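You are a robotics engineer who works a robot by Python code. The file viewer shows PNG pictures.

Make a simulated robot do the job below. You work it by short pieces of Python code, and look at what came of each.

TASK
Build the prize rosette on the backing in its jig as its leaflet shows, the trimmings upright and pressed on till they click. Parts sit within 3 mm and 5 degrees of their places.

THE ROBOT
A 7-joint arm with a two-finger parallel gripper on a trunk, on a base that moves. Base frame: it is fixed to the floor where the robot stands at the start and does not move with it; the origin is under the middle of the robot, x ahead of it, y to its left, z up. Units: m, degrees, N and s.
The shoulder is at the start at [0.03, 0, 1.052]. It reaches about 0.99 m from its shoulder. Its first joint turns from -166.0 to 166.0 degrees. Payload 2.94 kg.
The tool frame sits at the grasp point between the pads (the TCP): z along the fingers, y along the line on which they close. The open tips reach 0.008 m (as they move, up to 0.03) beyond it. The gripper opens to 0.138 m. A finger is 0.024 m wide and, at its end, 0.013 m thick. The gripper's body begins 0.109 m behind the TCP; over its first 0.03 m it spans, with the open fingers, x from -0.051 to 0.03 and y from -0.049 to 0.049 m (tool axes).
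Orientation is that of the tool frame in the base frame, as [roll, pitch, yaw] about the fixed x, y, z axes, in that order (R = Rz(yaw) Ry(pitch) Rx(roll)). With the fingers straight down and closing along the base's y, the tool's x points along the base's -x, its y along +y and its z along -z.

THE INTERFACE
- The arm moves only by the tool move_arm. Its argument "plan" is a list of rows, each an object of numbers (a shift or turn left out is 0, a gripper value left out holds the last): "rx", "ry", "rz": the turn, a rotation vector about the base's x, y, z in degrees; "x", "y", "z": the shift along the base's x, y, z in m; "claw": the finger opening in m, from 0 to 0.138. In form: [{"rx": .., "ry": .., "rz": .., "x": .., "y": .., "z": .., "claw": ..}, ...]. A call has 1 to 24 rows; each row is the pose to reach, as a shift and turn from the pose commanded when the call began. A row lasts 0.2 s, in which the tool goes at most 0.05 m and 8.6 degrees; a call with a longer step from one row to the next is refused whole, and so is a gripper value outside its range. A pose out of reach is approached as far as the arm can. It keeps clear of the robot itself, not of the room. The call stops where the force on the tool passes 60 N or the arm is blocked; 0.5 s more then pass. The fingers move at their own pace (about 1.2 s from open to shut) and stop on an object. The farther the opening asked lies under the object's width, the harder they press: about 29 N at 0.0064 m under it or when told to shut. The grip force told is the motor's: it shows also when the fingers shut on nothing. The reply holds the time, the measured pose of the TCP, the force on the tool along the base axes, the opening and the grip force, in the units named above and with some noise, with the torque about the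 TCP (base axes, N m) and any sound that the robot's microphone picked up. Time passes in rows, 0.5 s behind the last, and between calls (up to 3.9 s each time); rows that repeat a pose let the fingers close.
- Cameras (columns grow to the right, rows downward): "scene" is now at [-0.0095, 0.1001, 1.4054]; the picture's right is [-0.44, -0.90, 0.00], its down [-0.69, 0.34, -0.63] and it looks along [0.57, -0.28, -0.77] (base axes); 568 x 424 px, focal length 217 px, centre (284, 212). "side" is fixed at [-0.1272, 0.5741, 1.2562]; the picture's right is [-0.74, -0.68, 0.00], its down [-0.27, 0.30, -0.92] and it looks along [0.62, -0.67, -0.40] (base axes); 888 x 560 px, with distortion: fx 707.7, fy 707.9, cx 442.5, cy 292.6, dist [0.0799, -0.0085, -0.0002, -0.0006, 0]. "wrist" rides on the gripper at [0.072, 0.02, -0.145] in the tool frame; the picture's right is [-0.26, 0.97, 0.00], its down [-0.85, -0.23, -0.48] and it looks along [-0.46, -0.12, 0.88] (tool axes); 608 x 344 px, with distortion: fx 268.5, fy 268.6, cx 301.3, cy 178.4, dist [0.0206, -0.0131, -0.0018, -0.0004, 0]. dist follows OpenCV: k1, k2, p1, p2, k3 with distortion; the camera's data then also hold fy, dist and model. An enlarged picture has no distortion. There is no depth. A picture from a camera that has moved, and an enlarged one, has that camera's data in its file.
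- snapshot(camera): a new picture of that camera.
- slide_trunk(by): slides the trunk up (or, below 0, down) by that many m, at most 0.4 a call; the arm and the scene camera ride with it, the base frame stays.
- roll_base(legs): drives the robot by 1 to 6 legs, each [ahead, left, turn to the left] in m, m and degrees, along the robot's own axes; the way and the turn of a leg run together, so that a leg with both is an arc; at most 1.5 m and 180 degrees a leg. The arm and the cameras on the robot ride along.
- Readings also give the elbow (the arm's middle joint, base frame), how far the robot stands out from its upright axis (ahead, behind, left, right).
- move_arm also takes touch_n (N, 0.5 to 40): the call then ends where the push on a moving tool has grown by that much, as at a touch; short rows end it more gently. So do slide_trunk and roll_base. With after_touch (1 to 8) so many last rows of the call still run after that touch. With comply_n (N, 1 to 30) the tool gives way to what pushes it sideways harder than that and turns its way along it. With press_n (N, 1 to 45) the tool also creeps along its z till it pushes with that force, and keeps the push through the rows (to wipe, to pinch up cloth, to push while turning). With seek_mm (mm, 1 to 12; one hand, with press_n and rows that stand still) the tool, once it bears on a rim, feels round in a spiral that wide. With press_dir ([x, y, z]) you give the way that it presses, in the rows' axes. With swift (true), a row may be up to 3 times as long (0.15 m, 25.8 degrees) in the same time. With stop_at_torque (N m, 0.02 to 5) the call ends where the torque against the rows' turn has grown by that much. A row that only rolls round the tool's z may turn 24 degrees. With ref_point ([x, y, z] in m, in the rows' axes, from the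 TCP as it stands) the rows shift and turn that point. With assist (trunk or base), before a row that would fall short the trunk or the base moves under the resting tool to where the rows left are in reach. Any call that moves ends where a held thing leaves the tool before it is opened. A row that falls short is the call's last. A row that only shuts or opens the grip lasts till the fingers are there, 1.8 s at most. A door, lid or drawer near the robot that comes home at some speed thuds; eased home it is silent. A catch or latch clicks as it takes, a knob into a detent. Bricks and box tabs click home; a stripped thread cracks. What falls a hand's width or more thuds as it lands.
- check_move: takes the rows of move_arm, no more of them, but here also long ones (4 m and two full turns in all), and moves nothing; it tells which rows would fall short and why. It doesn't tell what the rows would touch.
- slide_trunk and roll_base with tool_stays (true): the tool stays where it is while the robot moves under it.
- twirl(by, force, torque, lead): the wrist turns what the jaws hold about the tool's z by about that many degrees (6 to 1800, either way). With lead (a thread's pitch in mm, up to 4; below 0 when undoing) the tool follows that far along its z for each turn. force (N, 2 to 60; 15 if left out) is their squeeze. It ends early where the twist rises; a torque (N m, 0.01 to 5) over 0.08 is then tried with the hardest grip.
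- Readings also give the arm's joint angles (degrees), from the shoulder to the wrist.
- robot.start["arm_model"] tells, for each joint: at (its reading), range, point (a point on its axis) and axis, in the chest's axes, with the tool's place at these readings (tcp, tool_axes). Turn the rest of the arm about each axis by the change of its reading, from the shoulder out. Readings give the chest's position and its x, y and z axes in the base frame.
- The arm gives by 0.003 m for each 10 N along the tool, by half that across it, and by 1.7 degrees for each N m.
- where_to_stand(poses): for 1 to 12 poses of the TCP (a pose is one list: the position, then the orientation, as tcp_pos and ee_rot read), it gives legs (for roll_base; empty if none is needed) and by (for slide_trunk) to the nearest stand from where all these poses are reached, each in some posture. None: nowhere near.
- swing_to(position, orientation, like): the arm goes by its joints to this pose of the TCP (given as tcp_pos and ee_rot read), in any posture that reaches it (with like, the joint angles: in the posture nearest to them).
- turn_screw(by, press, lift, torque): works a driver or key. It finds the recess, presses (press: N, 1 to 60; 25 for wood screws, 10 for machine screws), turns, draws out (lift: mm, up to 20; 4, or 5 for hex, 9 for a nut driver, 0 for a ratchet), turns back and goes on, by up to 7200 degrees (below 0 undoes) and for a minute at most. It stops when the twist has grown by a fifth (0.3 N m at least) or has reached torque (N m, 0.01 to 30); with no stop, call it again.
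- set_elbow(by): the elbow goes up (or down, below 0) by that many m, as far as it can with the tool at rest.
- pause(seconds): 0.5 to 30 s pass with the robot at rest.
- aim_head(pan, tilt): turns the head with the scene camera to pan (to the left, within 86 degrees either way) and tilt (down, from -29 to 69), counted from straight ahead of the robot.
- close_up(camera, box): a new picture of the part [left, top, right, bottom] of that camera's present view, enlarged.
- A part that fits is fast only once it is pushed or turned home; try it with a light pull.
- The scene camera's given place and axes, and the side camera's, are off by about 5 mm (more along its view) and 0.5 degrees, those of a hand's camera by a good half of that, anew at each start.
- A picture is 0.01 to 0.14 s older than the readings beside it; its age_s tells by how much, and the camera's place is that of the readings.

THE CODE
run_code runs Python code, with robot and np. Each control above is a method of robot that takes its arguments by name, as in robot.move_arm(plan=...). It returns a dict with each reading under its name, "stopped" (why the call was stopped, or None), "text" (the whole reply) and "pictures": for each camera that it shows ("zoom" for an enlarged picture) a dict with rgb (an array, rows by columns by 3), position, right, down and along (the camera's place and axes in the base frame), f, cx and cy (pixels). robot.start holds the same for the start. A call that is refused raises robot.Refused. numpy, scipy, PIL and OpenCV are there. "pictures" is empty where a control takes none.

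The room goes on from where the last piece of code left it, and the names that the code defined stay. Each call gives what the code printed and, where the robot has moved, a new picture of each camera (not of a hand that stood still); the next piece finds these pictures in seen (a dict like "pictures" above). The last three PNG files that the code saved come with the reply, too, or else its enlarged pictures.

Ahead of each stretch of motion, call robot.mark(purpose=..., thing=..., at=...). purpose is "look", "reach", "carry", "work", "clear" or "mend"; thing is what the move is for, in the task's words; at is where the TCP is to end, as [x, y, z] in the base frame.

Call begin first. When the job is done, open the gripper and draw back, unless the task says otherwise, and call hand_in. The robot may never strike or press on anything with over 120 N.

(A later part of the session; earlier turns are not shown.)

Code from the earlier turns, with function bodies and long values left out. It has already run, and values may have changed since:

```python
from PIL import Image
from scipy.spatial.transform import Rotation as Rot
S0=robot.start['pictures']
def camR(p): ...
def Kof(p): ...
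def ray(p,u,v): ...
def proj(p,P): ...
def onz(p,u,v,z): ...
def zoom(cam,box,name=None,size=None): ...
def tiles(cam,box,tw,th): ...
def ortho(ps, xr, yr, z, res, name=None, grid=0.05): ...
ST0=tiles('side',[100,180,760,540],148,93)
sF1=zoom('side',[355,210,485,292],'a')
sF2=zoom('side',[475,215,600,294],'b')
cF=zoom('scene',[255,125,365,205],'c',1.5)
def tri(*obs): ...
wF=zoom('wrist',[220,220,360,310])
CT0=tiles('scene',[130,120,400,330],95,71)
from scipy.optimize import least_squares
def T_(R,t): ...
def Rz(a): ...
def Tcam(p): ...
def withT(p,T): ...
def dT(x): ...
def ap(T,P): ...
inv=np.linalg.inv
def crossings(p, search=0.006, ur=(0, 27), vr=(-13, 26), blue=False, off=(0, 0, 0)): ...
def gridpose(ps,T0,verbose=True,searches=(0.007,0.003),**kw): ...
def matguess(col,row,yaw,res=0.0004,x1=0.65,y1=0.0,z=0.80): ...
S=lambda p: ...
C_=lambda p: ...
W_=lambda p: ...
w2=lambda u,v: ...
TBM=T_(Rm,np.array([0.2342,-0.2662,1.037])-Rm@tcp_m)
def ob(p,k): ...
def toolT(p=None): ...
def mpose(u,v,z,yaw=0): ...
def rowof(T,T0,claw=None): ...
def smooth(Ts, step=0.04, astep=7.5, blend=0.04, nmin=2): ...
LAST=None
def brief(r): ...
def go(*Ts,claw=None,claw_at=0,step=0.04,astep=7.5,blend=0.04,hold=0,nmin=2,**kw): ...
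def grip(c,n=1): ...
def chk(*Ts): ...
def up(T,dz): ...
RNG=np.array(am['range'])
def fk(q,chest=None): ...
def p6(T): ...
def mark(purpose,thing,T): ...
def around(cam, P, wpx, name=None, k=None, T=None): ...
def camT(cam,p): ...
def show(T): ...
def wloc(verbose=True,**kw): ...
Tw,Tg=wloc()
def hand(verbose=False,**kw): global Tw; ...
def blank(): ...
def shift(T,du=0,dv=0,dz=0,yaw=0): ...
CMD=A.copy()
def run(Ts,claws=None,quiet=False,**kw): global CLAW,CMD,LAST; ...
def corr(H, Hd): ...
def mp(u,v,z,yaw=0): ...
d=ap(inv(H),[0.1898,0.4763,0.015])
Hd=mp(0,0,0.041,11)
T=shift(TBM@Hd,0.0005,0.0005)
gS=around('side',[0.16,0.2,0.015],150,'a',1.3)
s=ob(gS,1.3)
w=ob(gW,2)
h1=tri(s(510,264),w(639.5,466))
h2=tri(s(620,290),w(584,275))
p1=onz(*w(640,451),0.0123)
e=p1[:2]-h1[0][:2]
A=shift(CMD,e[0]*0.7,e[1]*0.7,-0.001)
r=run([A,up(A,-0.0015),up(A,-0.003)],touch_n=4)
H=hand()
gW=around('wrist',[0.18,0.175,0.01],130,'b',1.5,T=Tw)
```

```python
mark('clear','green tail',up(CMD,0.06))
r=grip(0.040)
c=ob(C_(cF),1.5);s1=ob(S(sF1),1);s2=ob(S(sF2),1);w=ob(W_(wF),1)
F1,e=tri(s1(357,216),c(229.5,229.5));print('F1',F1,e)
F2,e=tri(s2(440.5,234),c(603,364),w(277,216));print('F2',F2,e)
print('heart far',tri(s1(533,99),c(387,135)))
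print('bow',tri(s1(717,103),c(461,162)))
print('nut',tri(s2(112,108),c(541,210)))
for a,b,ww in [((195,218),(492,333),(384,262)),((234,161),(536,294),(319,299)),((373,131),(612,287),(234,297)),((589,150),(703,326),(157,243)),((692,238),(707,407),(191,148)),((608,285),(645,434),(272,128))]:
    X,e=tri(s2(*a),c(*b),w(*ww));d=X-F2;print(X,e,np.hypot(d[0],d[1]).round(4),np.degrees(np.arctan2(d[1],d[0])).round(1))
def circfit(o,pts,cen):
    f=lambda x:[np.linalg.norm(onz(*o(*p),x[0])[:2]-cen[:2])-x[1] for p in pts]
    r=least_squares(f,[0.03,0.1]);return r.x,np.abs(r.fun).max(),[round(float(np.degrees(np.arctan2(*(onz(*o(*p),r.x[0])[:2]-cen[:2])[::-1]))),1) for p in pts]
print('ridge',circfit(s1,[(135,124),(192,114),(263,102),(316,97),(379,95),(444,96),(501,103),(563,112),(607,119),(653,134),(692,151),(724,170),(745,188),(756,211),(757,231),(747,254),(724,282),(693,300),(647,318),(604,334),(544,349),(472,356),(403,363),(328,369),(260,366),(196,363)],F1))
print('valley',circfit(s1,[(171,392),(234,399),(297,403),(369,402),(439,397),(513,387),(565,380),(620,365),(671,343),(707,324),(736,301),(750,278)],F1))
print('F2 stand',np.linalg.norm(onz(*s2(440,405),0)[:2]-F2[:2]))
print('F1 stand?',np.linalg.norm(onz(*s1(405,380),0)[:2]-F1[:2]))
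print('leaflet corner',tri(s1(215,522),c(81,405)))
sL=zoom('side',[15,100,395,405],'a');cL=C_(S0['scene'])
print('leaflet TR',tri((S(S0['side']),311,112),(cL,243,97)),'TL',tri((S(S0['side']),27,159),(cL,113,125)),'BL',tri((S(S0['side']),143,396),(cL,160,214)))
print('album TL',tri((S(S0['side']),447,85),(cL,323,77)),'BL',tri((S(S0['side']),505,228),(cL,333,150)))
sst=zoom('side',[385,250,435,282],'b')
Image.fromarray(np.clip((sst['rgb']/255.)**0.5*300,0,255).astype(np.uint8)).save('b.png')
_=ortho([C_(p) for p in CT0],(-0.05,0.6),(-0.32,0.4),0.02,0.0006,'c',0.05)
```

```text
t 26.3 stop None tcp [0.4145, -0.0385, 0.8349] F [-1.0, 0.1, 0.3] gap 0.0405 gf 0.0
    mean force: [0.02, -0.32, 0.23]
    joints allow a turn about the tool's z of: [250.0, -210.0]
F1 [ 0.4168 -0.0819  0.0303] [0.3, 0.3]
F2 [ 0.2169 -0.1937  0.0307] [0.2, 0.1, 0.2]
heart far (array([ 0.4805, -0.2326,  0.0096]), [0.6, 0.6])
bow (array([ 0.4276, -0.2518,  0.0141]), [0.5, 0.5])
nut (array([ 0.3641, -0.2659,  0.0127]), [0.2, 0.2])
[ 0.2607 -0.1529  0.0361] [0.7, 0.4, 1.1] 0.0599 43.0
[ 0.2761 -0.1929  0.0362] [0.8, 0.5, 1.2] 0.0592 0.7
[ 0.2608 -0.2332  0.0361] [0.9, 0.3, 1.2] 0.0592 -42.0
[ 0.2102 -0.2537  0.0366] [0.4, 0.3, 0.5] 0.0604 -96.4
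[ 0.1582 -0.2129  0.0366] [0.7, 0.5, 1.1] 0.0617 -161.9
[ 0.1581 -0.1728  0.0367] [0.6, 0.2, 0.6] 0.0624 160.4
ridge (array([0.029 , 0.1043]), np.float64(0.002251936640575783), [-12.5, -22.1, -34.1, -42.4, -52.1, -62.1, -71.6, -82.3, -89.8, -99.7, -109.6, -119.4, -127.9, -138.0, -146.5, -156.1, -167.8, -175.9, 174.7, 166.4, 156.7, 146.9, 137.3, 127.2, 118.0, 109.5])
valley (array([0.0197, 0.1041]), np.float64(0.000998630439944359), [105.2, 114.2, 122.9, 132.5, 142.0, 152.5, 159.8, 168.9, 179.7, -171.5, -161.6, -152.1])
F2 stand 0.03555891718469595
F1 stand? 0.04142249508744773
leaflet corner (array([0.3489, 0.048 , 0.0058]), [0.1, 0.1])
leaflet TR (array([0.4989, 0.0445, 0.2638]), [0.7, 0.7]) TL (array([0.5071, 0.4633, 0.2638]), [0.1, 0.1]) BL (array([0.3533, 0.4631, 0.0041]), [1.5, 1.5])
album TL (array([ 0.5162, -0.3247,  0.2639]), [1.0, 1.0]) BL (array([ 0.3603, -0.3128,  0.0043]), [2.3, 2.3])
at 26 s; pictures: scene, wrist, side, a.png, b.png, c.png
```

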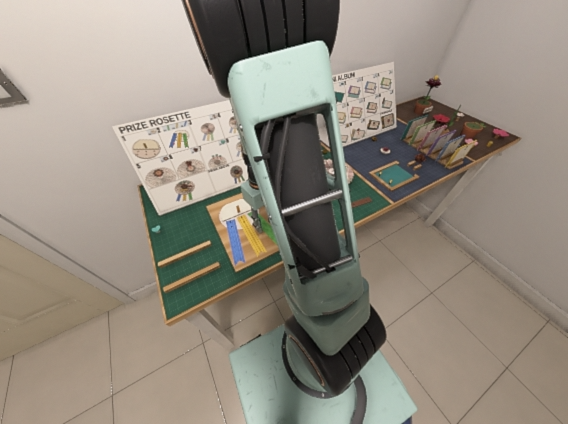

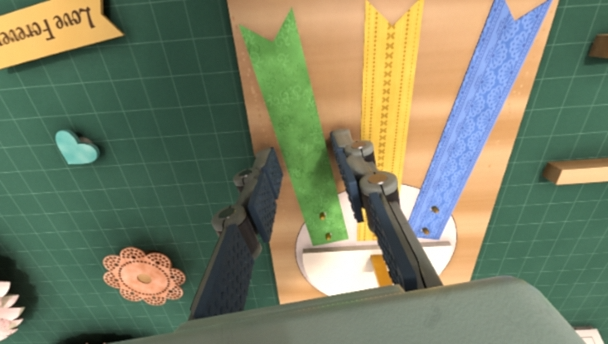

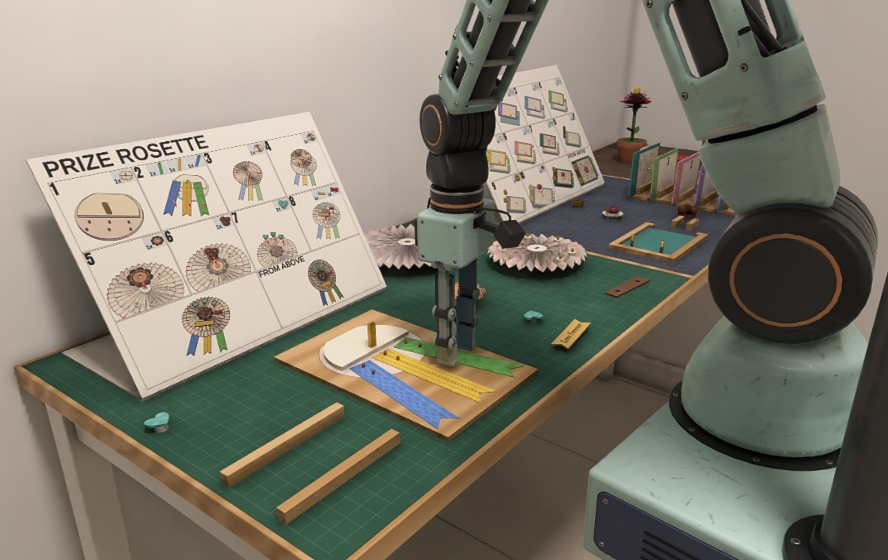

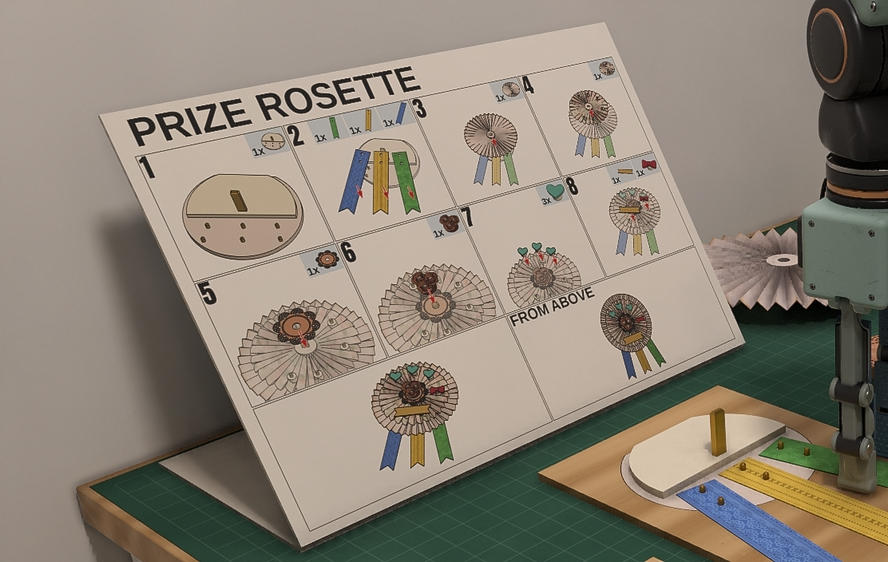

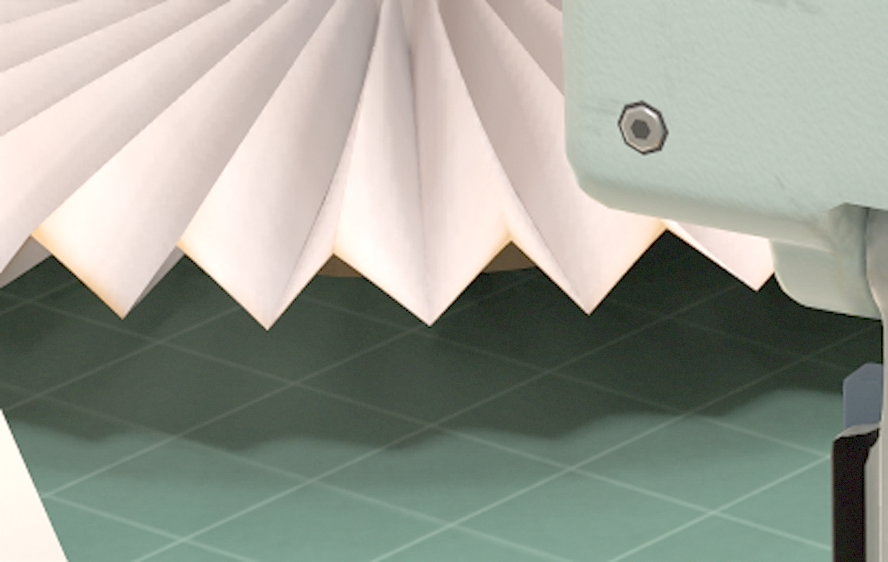

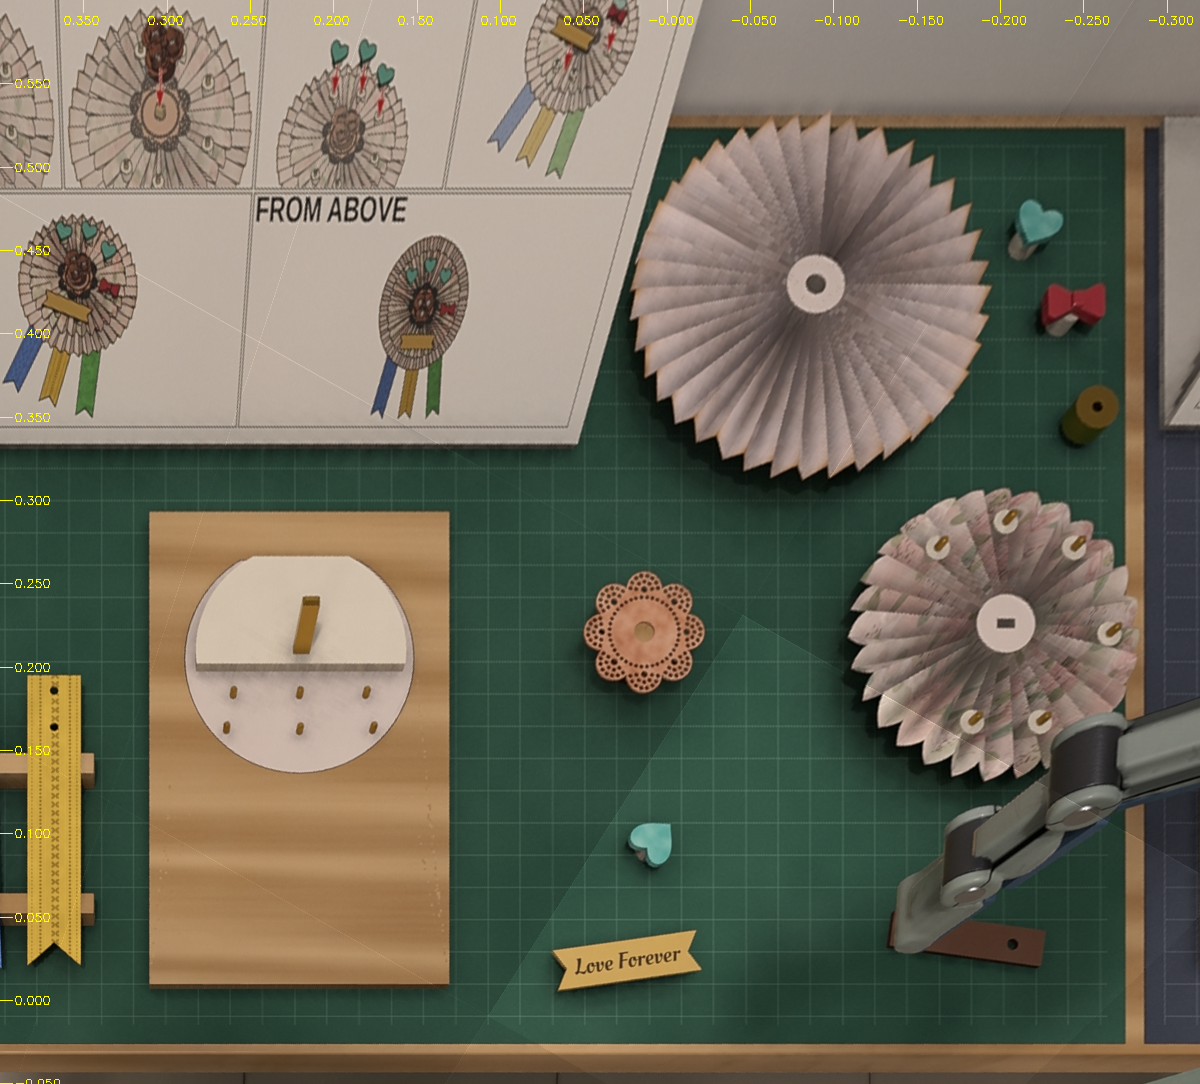

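```python
def Rside(th,psi):
    t,p=np.radians([th,psi]);z=np.array([np.cos(t)*np.cos(p),np.cos(t)*np.sin(p),-np.sin(t)]);x=np.array([-np.sin(p),np.cos(p),0])
    return np.stack([x,np.cross(z,x),z],1)
PSI=-9.6;dirF=np.array([np.cos(np.radians(PSI)),np.sin(np.radians(PSI)),0]);RF=0.104
def fanpose(d,ztip,th,gap):
    R=Rside(th,PSI);P=np.r_[F1[:2],ztip]-dirF*(RF-d)
    return T_(R,P-R@[0,-gap/2,0.0295])
PRE=fanpose(-0.012,0.024,17,0.028)
P0=up(CMD,0.07);P1=up(TBM@fanpose(-0.02,0.024,19,0.028),0.055)
path=smooth([CMD,P0,P1,TBM@PRE],0.04,7.5,0.04)
def ik(T,q,chest):
    q=np.array(q,float);q0=q.copy()
    def f(q):
        F=fk(q,chest)[0];return np.r_[(F[:3,3]-T[:3,3])*1000,Rot.from_matrix(F[:3,:3]@T[:3,:3].T).as_rotvec()*300,(q-q0)*0.02]
    r=least_squares(f,np.clip(q,RNG[:,0]+.01,RNG[:,1]-.01),bounds=(RNG[:,0],RNG[:,1]));return r.x,np.abs(r.fun[:6]).max()
def chestT(r): return T_(np.array(r['chest axes']).T,r['chest position'])
q=LAST['joint angles'];print(q,len(path))
BODY=np.array([[x,y,z] for x in(-0.051,0.03) for y in(-0.049,0.049) for z in(-0.109,-0.19)]+[[0.1,0.04,-0.14],[0.1,0,-0.14],[0.06,0,-0.135]])
for T in path[::2]+[path[-1]]:
    q,e=ik(T,q,chestT(LAST));M=inv(TBM)@T;print(q.round(0),round(e,2),M[:3,3],ap(M,BODY)[:,2].min().round(3),fk(q,chestT(LAST))[1][5])
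chk(*path[-24:])
```

```text
[-11.8, 21.8, -20.1, 124.7, 12.8, 35.3, -32.3] 22
[-12.  20. -21. 124.  11.  38. -31.] 0.0 [0.1187 0.1636 0.0527] 0.162 [ 0.4152 -0.0396  1.1234]
[-12.  14. -23. 122.  10.  45. -29.] 0.0 [0.123  0.1573 0.1043] 0.211 [ 0.4126 -0.0537  1.1748]
[ -4.  14. -23. 122.  24.  41. -36.] 0.0 [0.1404 0.1322 0.1063] 0.202 [ 0.3989 -0.1067  1.1714]
[  4.  15. -22. 123.  40.  39. -46.] 0.0 [0.1584 0.1061 0.1057] 0.187 [ 0.3807 -0.1534  1.1582]
[ 12.  17. -20. 124.  58.  39. -56.] 0.0 [0.1764 0.0801 0.1051] 0.17 [ 0.361  -0.1905  1.1384]
[ 18.  20. -19. 126.  76.  41. -65.] 0.0 [0.1944 0.0541 0.1044] 0.152 [ 0.3422 -0.2172  1.1135]
[ 22.  24. -18. 127.  94.  45. -71.] 0.0 [0.2124 0.0281 0.1038] 0.135 [ 0.3269 -0.2335  1.085 ]
[ 25.  28. -17. 128. 110.  50. -75.] 0.0 [0.2304 0.002  0.1032] 0.118 [ 0.3174 -0.2397  1.0547]
[ 26.  33. -15. 128. 125.  56. -76.] 0.0 [ 0.2484 -0.024   0.1026] 0.104 [ 0.3156 -0.2372  1.0245]
[ 27.  37. -13. 128. 140.  61. -75.] 0.0 [ 0.2664 -0.0499  0.1017] 0.093 [ 0.3229 -0.2278  0.9962]
[ 27.  46. -10. 125. 148.  68. -78.] 0.0 [ 0.277  -0.0583  0.059 ] 0.045 [ 0.33   -0.2244  0.9394]
[ 28.  49. -10. 123. 148.  70. -79.] 0.0 [ 0.2786 -0.0586  0.046 ] 0.031 [ 0.331  -0.2245  0.9243]
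every row is in reach
at 26 s; pictures: scene, wrist, side
```

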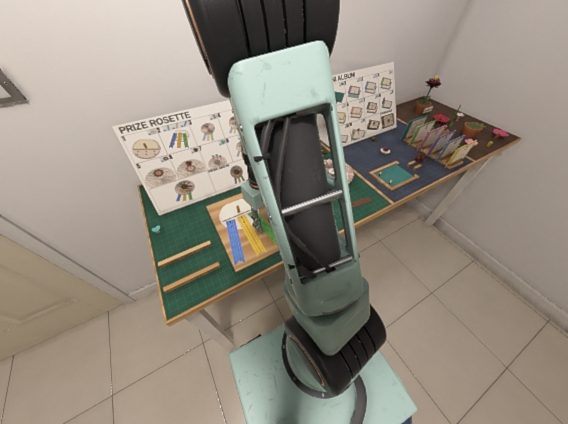

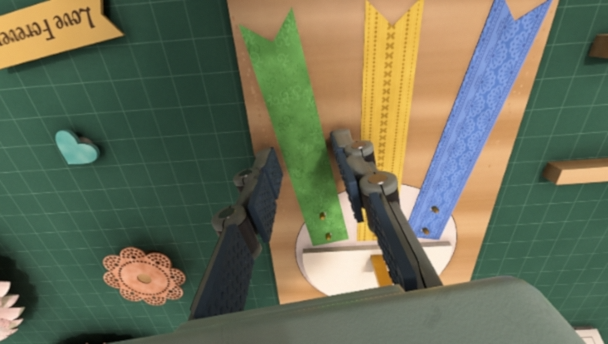

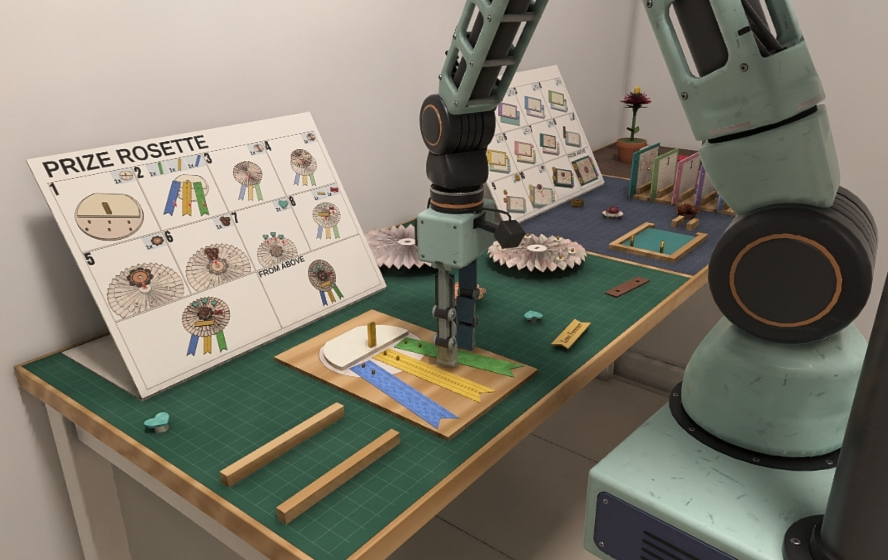

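```python
mark('reach','large pleated fan',TBM@fanpose(0.015,0.0137,17,0.028))
cl=[None]*len(path);cl[6]=0.028
r=run(path,cl)
print(r['joint angles'],r['chest position'])
H=hand(True)
print('lower tip',ap(H,[0,-r['finger_gap']/2,0.0295]),'want',ap(PRE,[0,-0.014,0.0295]))
gS=around('side',[0.26,-0.05,0.03],190,'a',1.5)
gW=around('wrist',[0.30,-0.06,0.025],240,'b',2,T=Tw)
```

```text
t 31.1 stop None tcp [0.5887, -0.2507, 0.8444] F [0.7, -0.7, -0.1] gap 0.0281 gf 0.0
    joints allow a turn about the tool's z of: [330.0, -130.0]
[28.5, 49.0, -9.1, 123.5, 148.2, 69.8, -79.4] [0.0003, -0.0002, 1.0529]
n 51 med res mm 0.081 d [-0.02  0.1   0.08] [-1.3 -0.4  1.1]
n 48 med res mm 0.068 d [-0.02  0.02  0.  ] [-0.1 -0.   0.1]
hand [  0.2772  -0.0593   0.0448  52.9983 -62.5178 -84.3494] cmd [  0.2786  -0.0586   0.046   52.7663 -62.4405 -84.3834]
lower tip [ 0.3011 -0.0633  0.0228] want [ 0.3024 -0.0626  0.024 ]
at 31 s; pictures: scene, wrist, side, a.png, b.png
```

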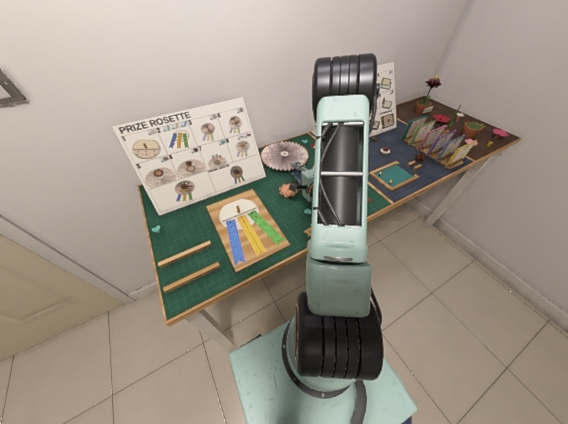

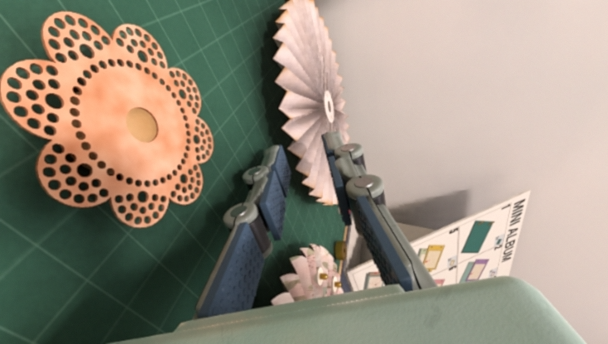

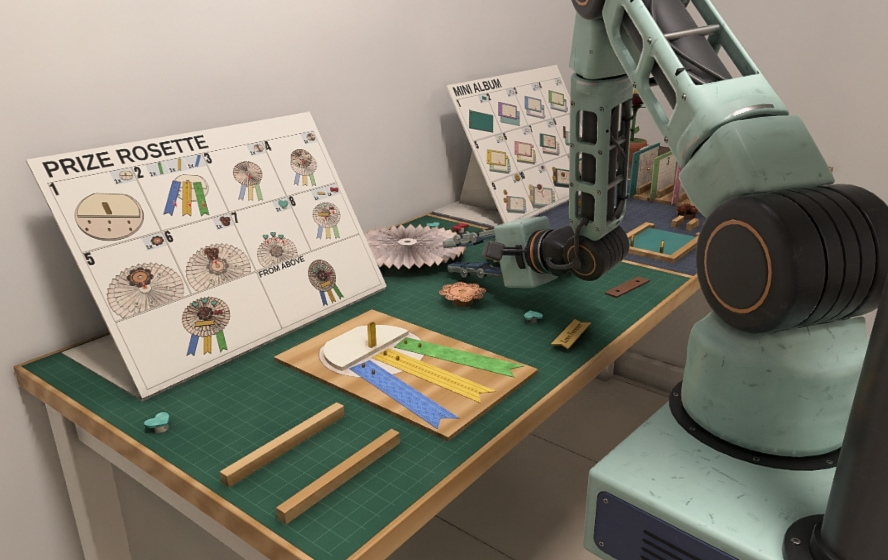

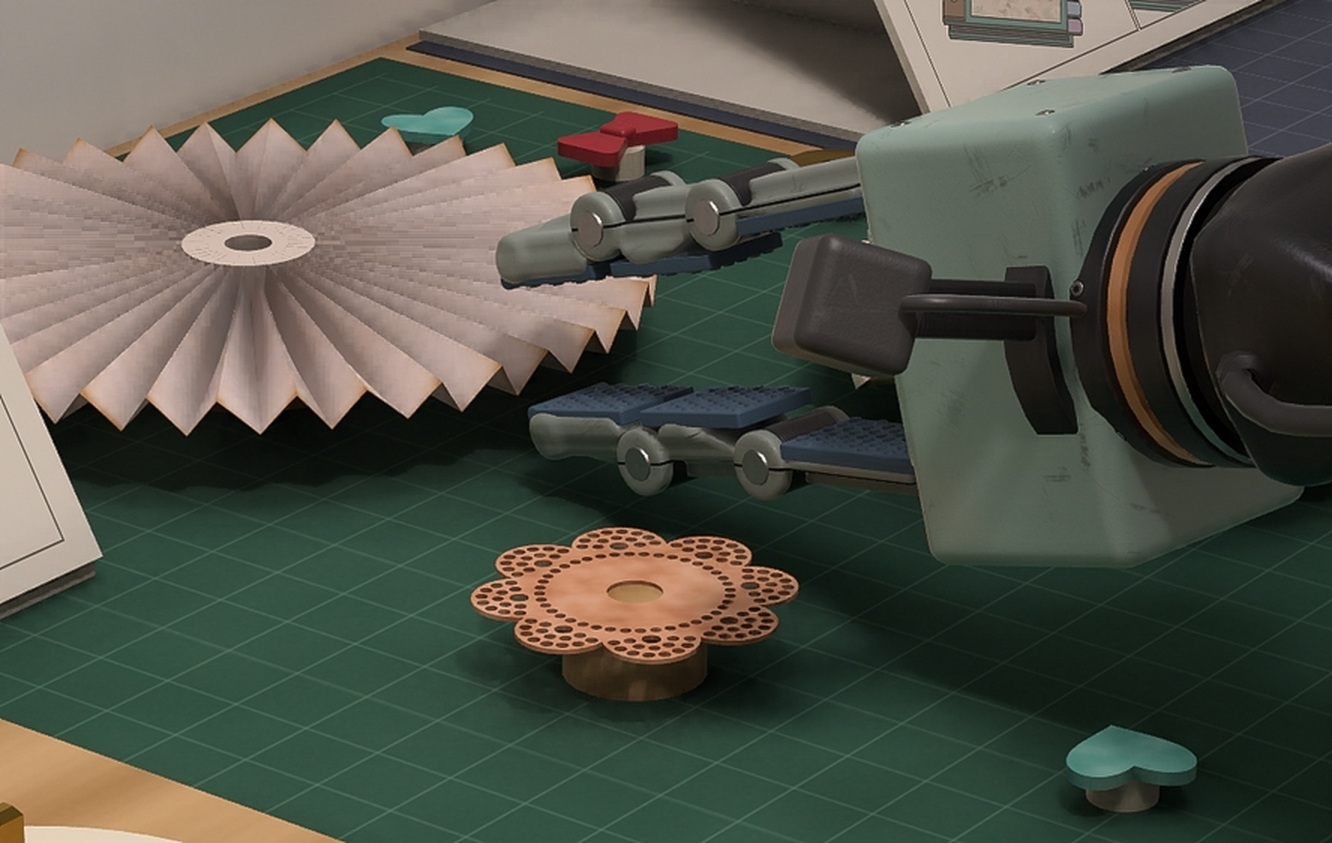

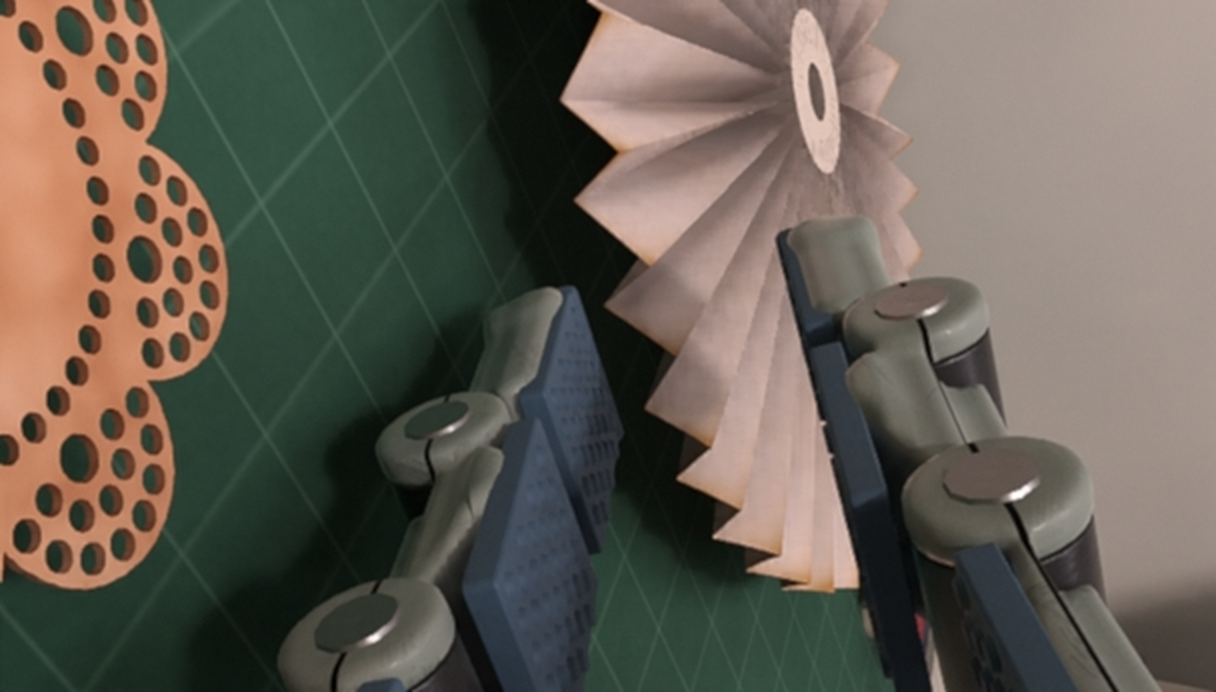

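```python
s=ob(gS,1.5);w=ob(gW,2)
for k,a,b in[('Rd',(638,462),(436,420)),('Rm',(755,466),(356,622)),('Ld',(589,226),(911,301)),('tip',(528,411),(570,286)),('hub',(248,243),(816,91)),('val1',(462,411),(560,100)),('val2',(518,394),(574,201)),('val3',(572,371),(604,305)),('val4',(609,353),(644,409)),('ridge',(548,349),(651,265)),('ridge',(596,329),(674,356))]:
    X,e=tri(s(*a),w(*b));print(k,X,e,ap(inv(H),X),np.hypot(*(X-F1)[:2]).round(4),np.degrees(np.arctan2(*(X-F1)[1::-1])).round(1))
# finger profile in the tool's y-z plane
def onplane(o,T,axis,val):
    c0,d=ray(*o);c0=ap(inv(T),c0);d=T[:3,:3].T@d;return c0+d*(val-c0[axis])/d[axis]
for k,a in[('bulge',(552,460)),('knuckle',(645,496)),('k2',(762,501))]:print(k,onplane(s(*a),H,0,0.010))
for k,a in[('body bf',(935,560)),('body br',(1110,565))]:print(k,onplane(s(*a),H,0,0.028))
wD=withT(zoom('wrist',[0,0,230,235]),Tw)
_=ortho(wD,(0.172,0.272),(-0.037,0.063),0.0192,0.000125,'a',0.02)
_=ortho([S(p) for p in ST0],(0.172,0.272),(-0.037,0.063),0.0192,0.000125,'b',0.02)
```

```text
Rd [ 0.263  -0.0425  0.0212] [0.2, 0.2] [ 0.0142 -0.0275 -0.0093] 0.1588 165.6
Rm [ 0.2251 -0.0359  0.0319] [0.1, 0.1] [ 0.0144 -0.0284 -0.0492] 0.1971 166.5
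Ld [ 0.2809 -0.0468  0.0738] [0.3, 0.3] [ 0.013   0.0282 -0.0069] 0.1404 165.5
tip [ 0.3024 -0.0512  0.0219] [0.1, 0.1] [ 0.0121 -0.0152  0.0291] 0.1184 165.0
hub [ 0.4168 -0.0816  0.0305] [0.0, 0.0] [0.0012 0.0272 0.1394] 0.0003 92.0
val1 [ 0.3001 -0.0234  0.0317] [0.6, 0.6] [ 0.0392 -0.0078  0.0197] 0.1305 153.4
val2 [ 0.2901 -0.0321  0.0346] [0.4, 0.4] [ 0.029  -0.0075  0.0107] 0.1362 158.5
val3 [ 0.2815 -0.0418  0.0385] [1.2, 1.2] [ 0.018  -0.0057  0.0031] 0.1411 163.5
val4 [ 0.285  -0.0606  0.0362] [1.4, 1.4] [ 0.     -0.0059  0.01  ] 0.1335 170.8
ridge [ 0.2886 -0.0417  0.0425] [1.0, 1.0] [0.0193 0.0002 0.0086] 0.1343 162.6
ridge [ 0.281  -0.0502  0.0457] [2.0, 2.0] [0.0096 0.0015 0.0018] 0.1395 166.8
bulge [ 0.01   -0.0279  0.0265]
knuckle [ 0.01   -0.0366 -0.0044]
k2 [ 0.01   -0.0377 -0.0442]
body bf [ 0.028  -0.0457 -0.1155]
body br [ 0.028  -0.0461 -0.1665]
at 31 s; pictures: a.png, b.png
```

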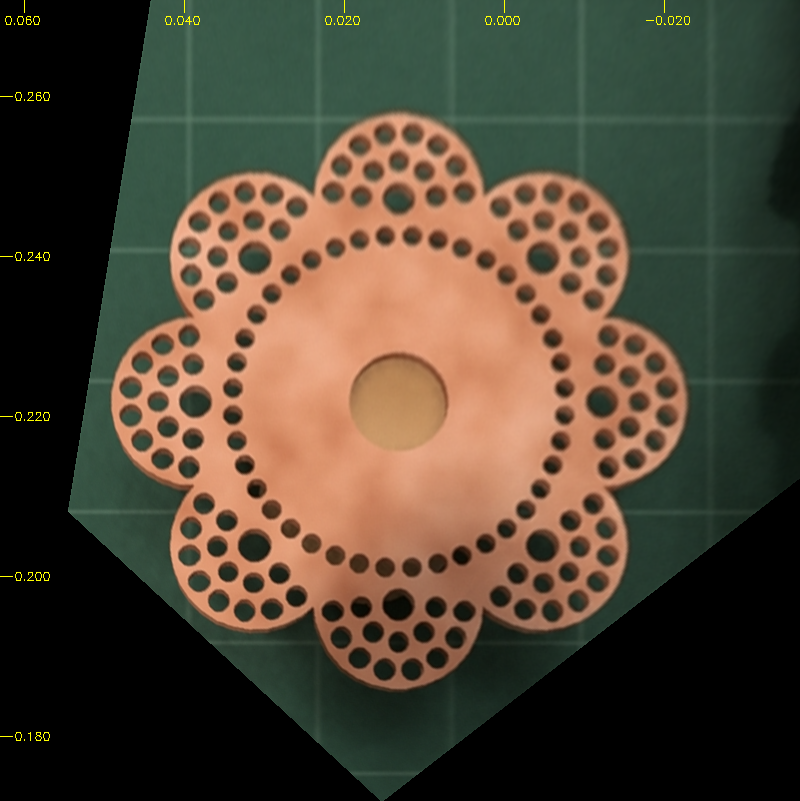

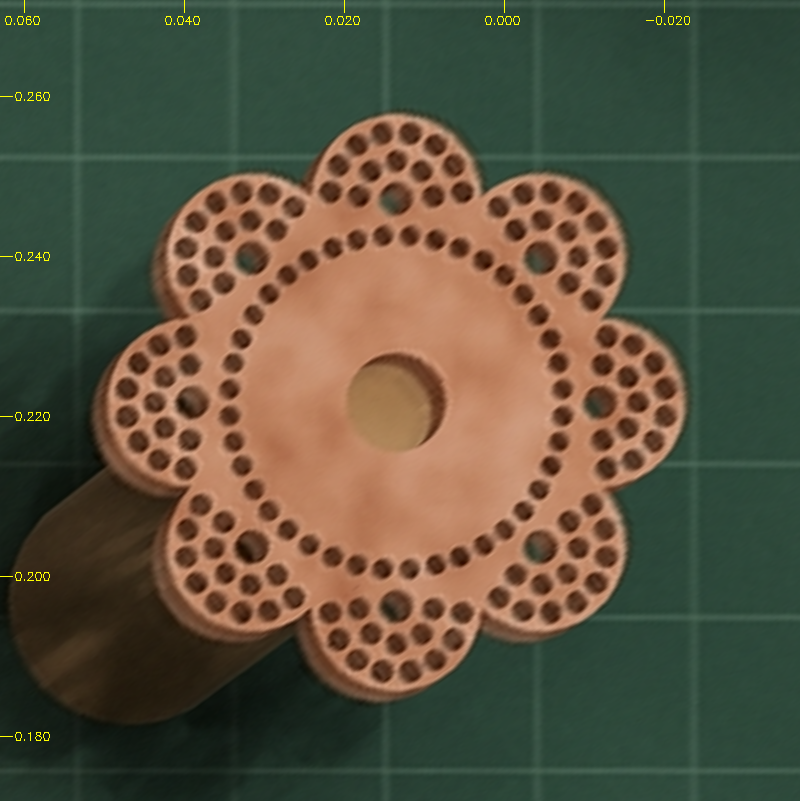

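```python
F1=np.array([0.4168,-0.0817,0.030])
OFF=CMD[:3,3]-(TBM@H)[:3,3];print(OFF)
def B(M):
    T=TBM@M;T[:3,3]+=OFF;return T
r=go(B(fanpose(-0.005,0.0145,17,0.028)),B(fanpose(0.016,0.0143,17,0.028)),step=0.005,blend=0.004,touch_n=3)
H=hand()
print('lower tip',ap(H,[0,-r['finger_gap']/2,0.0295]),'d',RF-np.linalg.norm((ap(H,[0,-r['finger_gap']/2,0.0295])-F1)[:2]))
gS=around('side',[0.33,-0.06,0.03],160,'a',1.5)
gW=around('wrist',[0.33,-0.06,0.025],200,'b',2,T=Tw)
print(proj(gS,F1)*1.5)
```

```text
[0.0013 0.0009 0.0012]
t 33.4 stop None tcp [0.6185, -0.252, 0.836] F [0.7, -0.1, 0.1] gap 0.0281 gf 0.1
    joints allow a turn about the tool's z of: [330.0, -130.0]
hand [  0.3072  -0.0623   0.036   52.9002 -62.4164 -84.3907] cmd [  0.3076  -0.0622   0.0375  52.7663 -62.4405 -84.3834]
lower tip [ 0.331  -0.0663  0.0139] d 0.01678252583433945
[410.5151 306.8714]
at 33 s; pictures: scene, wrist, side, a.png, b.png
```

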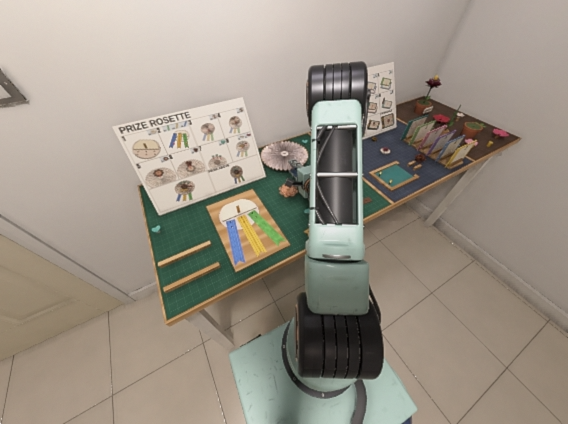

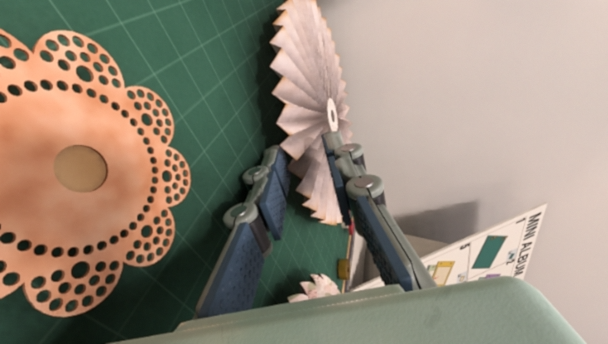

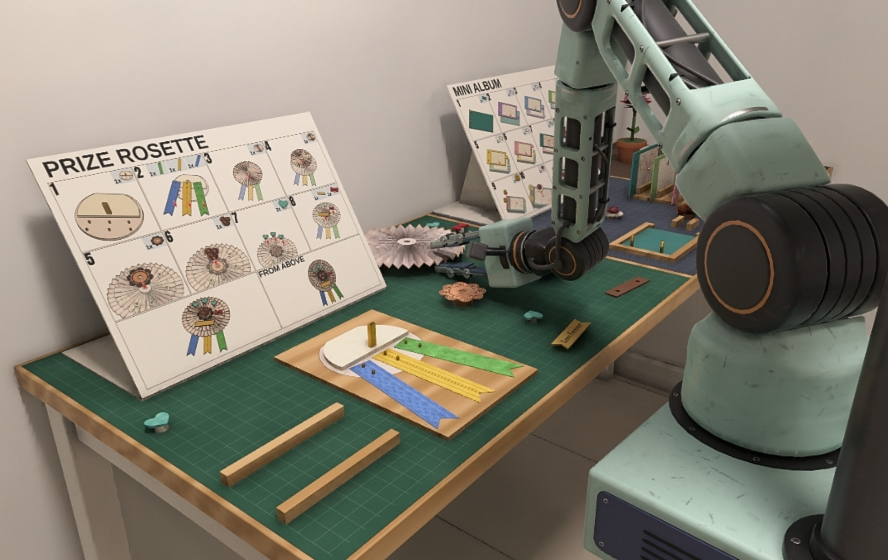

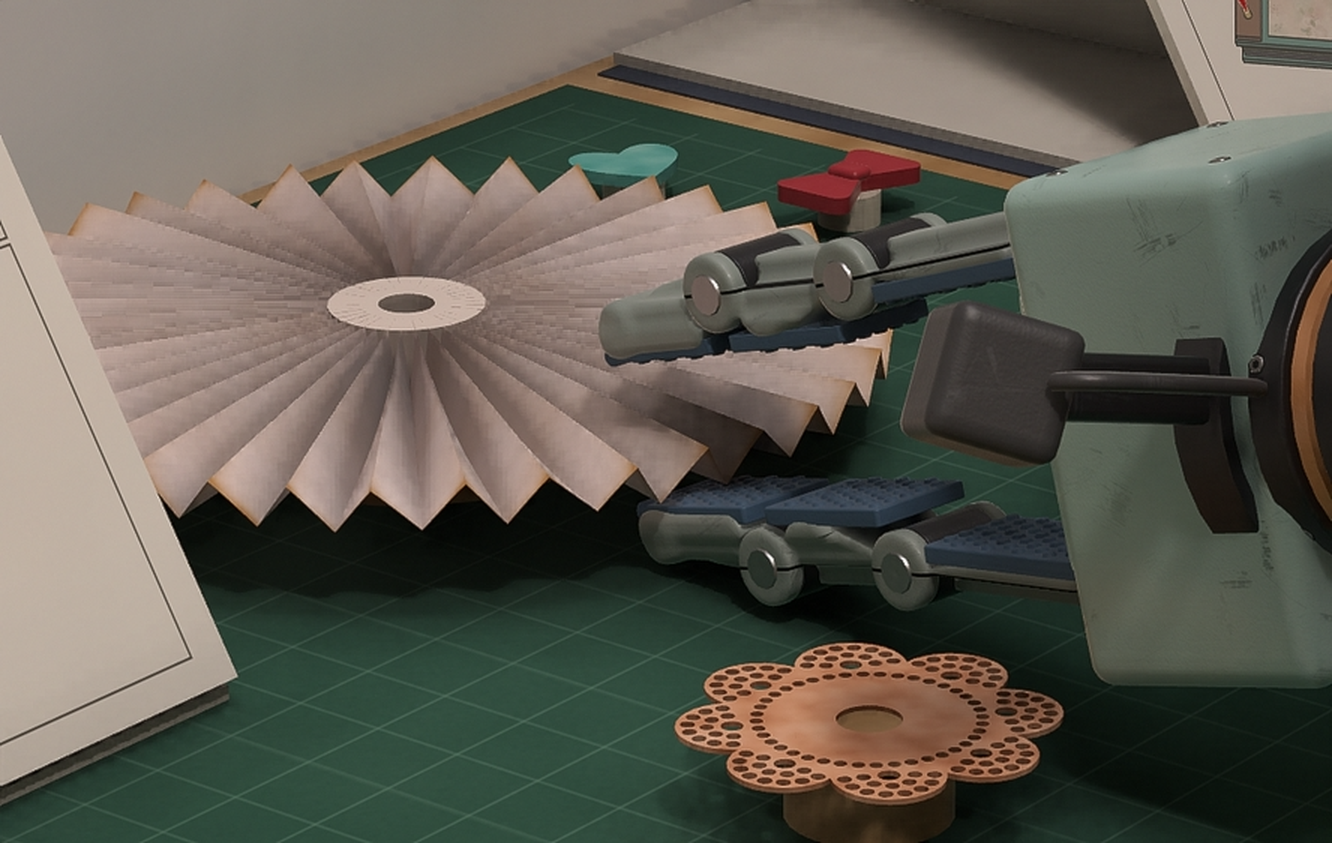

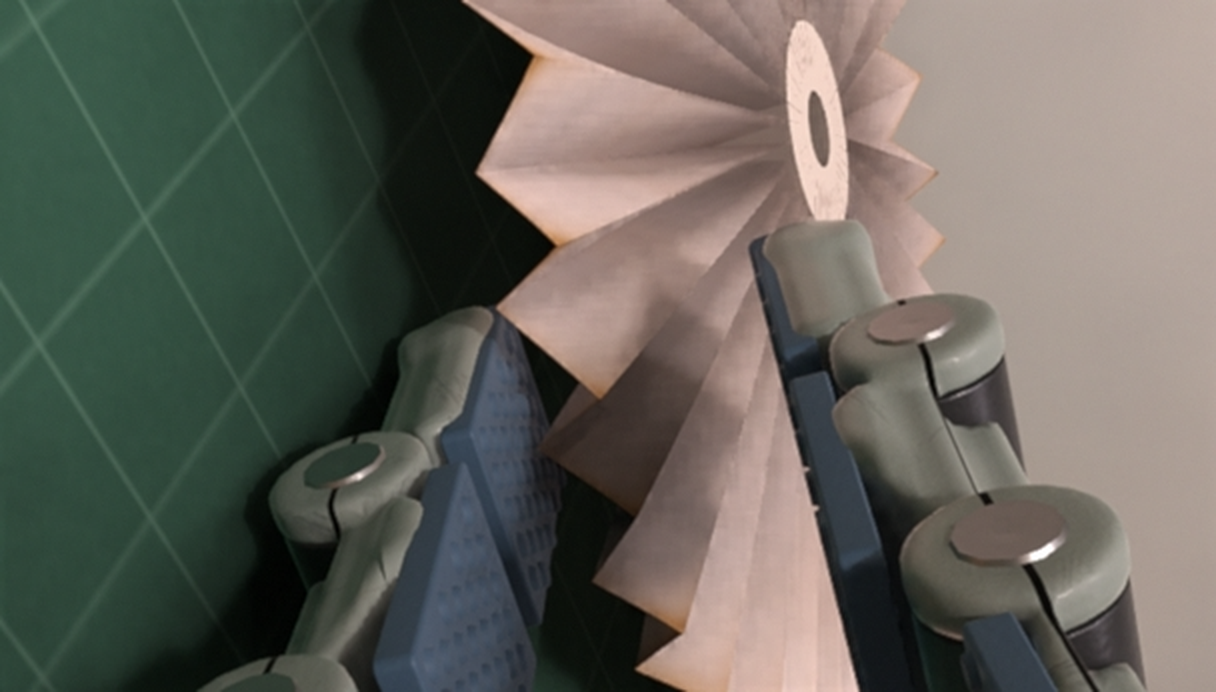

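```python
def liftpose(al,th,gap,dep=0.017):
    a=np.radians(al);R=Rside(th,PSI)
    P=np.r_[F1[:2],0.018]+dirF*(0.042+0.0005-0.146*np.cos(a))+[0,0,0.146*np.sin(a)]
    return T_(R,P-R@[0,-gap/2,0.0295-dep])
G1=liftpose(11.2,11,0.012);print(G1[:3,3],liftpose(0.3,17,0.028)[:3,3],ap(G1,BODY)[:,2].min())
mark('reach','large pleated fan',B(G1))
r=go(B(G1),step=0.005,astep=2)
r=grip(0.007,2)
H=hand()
gS=around('side',[0.36,-0.06,0.04],170,'a',1.5)
gW=around('wrist',[0.35,-0.06,0.05],220,'b',2,T=Tw)
```

```text
[ 0.3065 -0.063   0.0546] [ 0.307  -0.0631  0.0358] 0.027331539328116532
t 35.1 stop None tcp [0.6191, -0.2506, 0.8551] F [-0.3, 1.0, 0.5] gap 0.0281 gf 0.0
    joints allow a turn about the tool's z of: [340.0, -120.0]
t 36.1 stop None tcp [0.6174, -0.2518, 0.8535] F [0.2, -0.2, 0.3] gap 0.0125 gf 17.3
    mean force: [0.07, 0.05, 0.0]
    joints allow a turn about the tool's z of: [340.0, -120.0]
hand [  0.3067  -0.0629   0.0548  56.9334 -67.507  -81.5187] cmd [  0.3079  -0.0623   0.0559  56.9375 -67.3764 -81.7341]
at 36 s; pictures: scene, wrist, side, a.png, b.png
```

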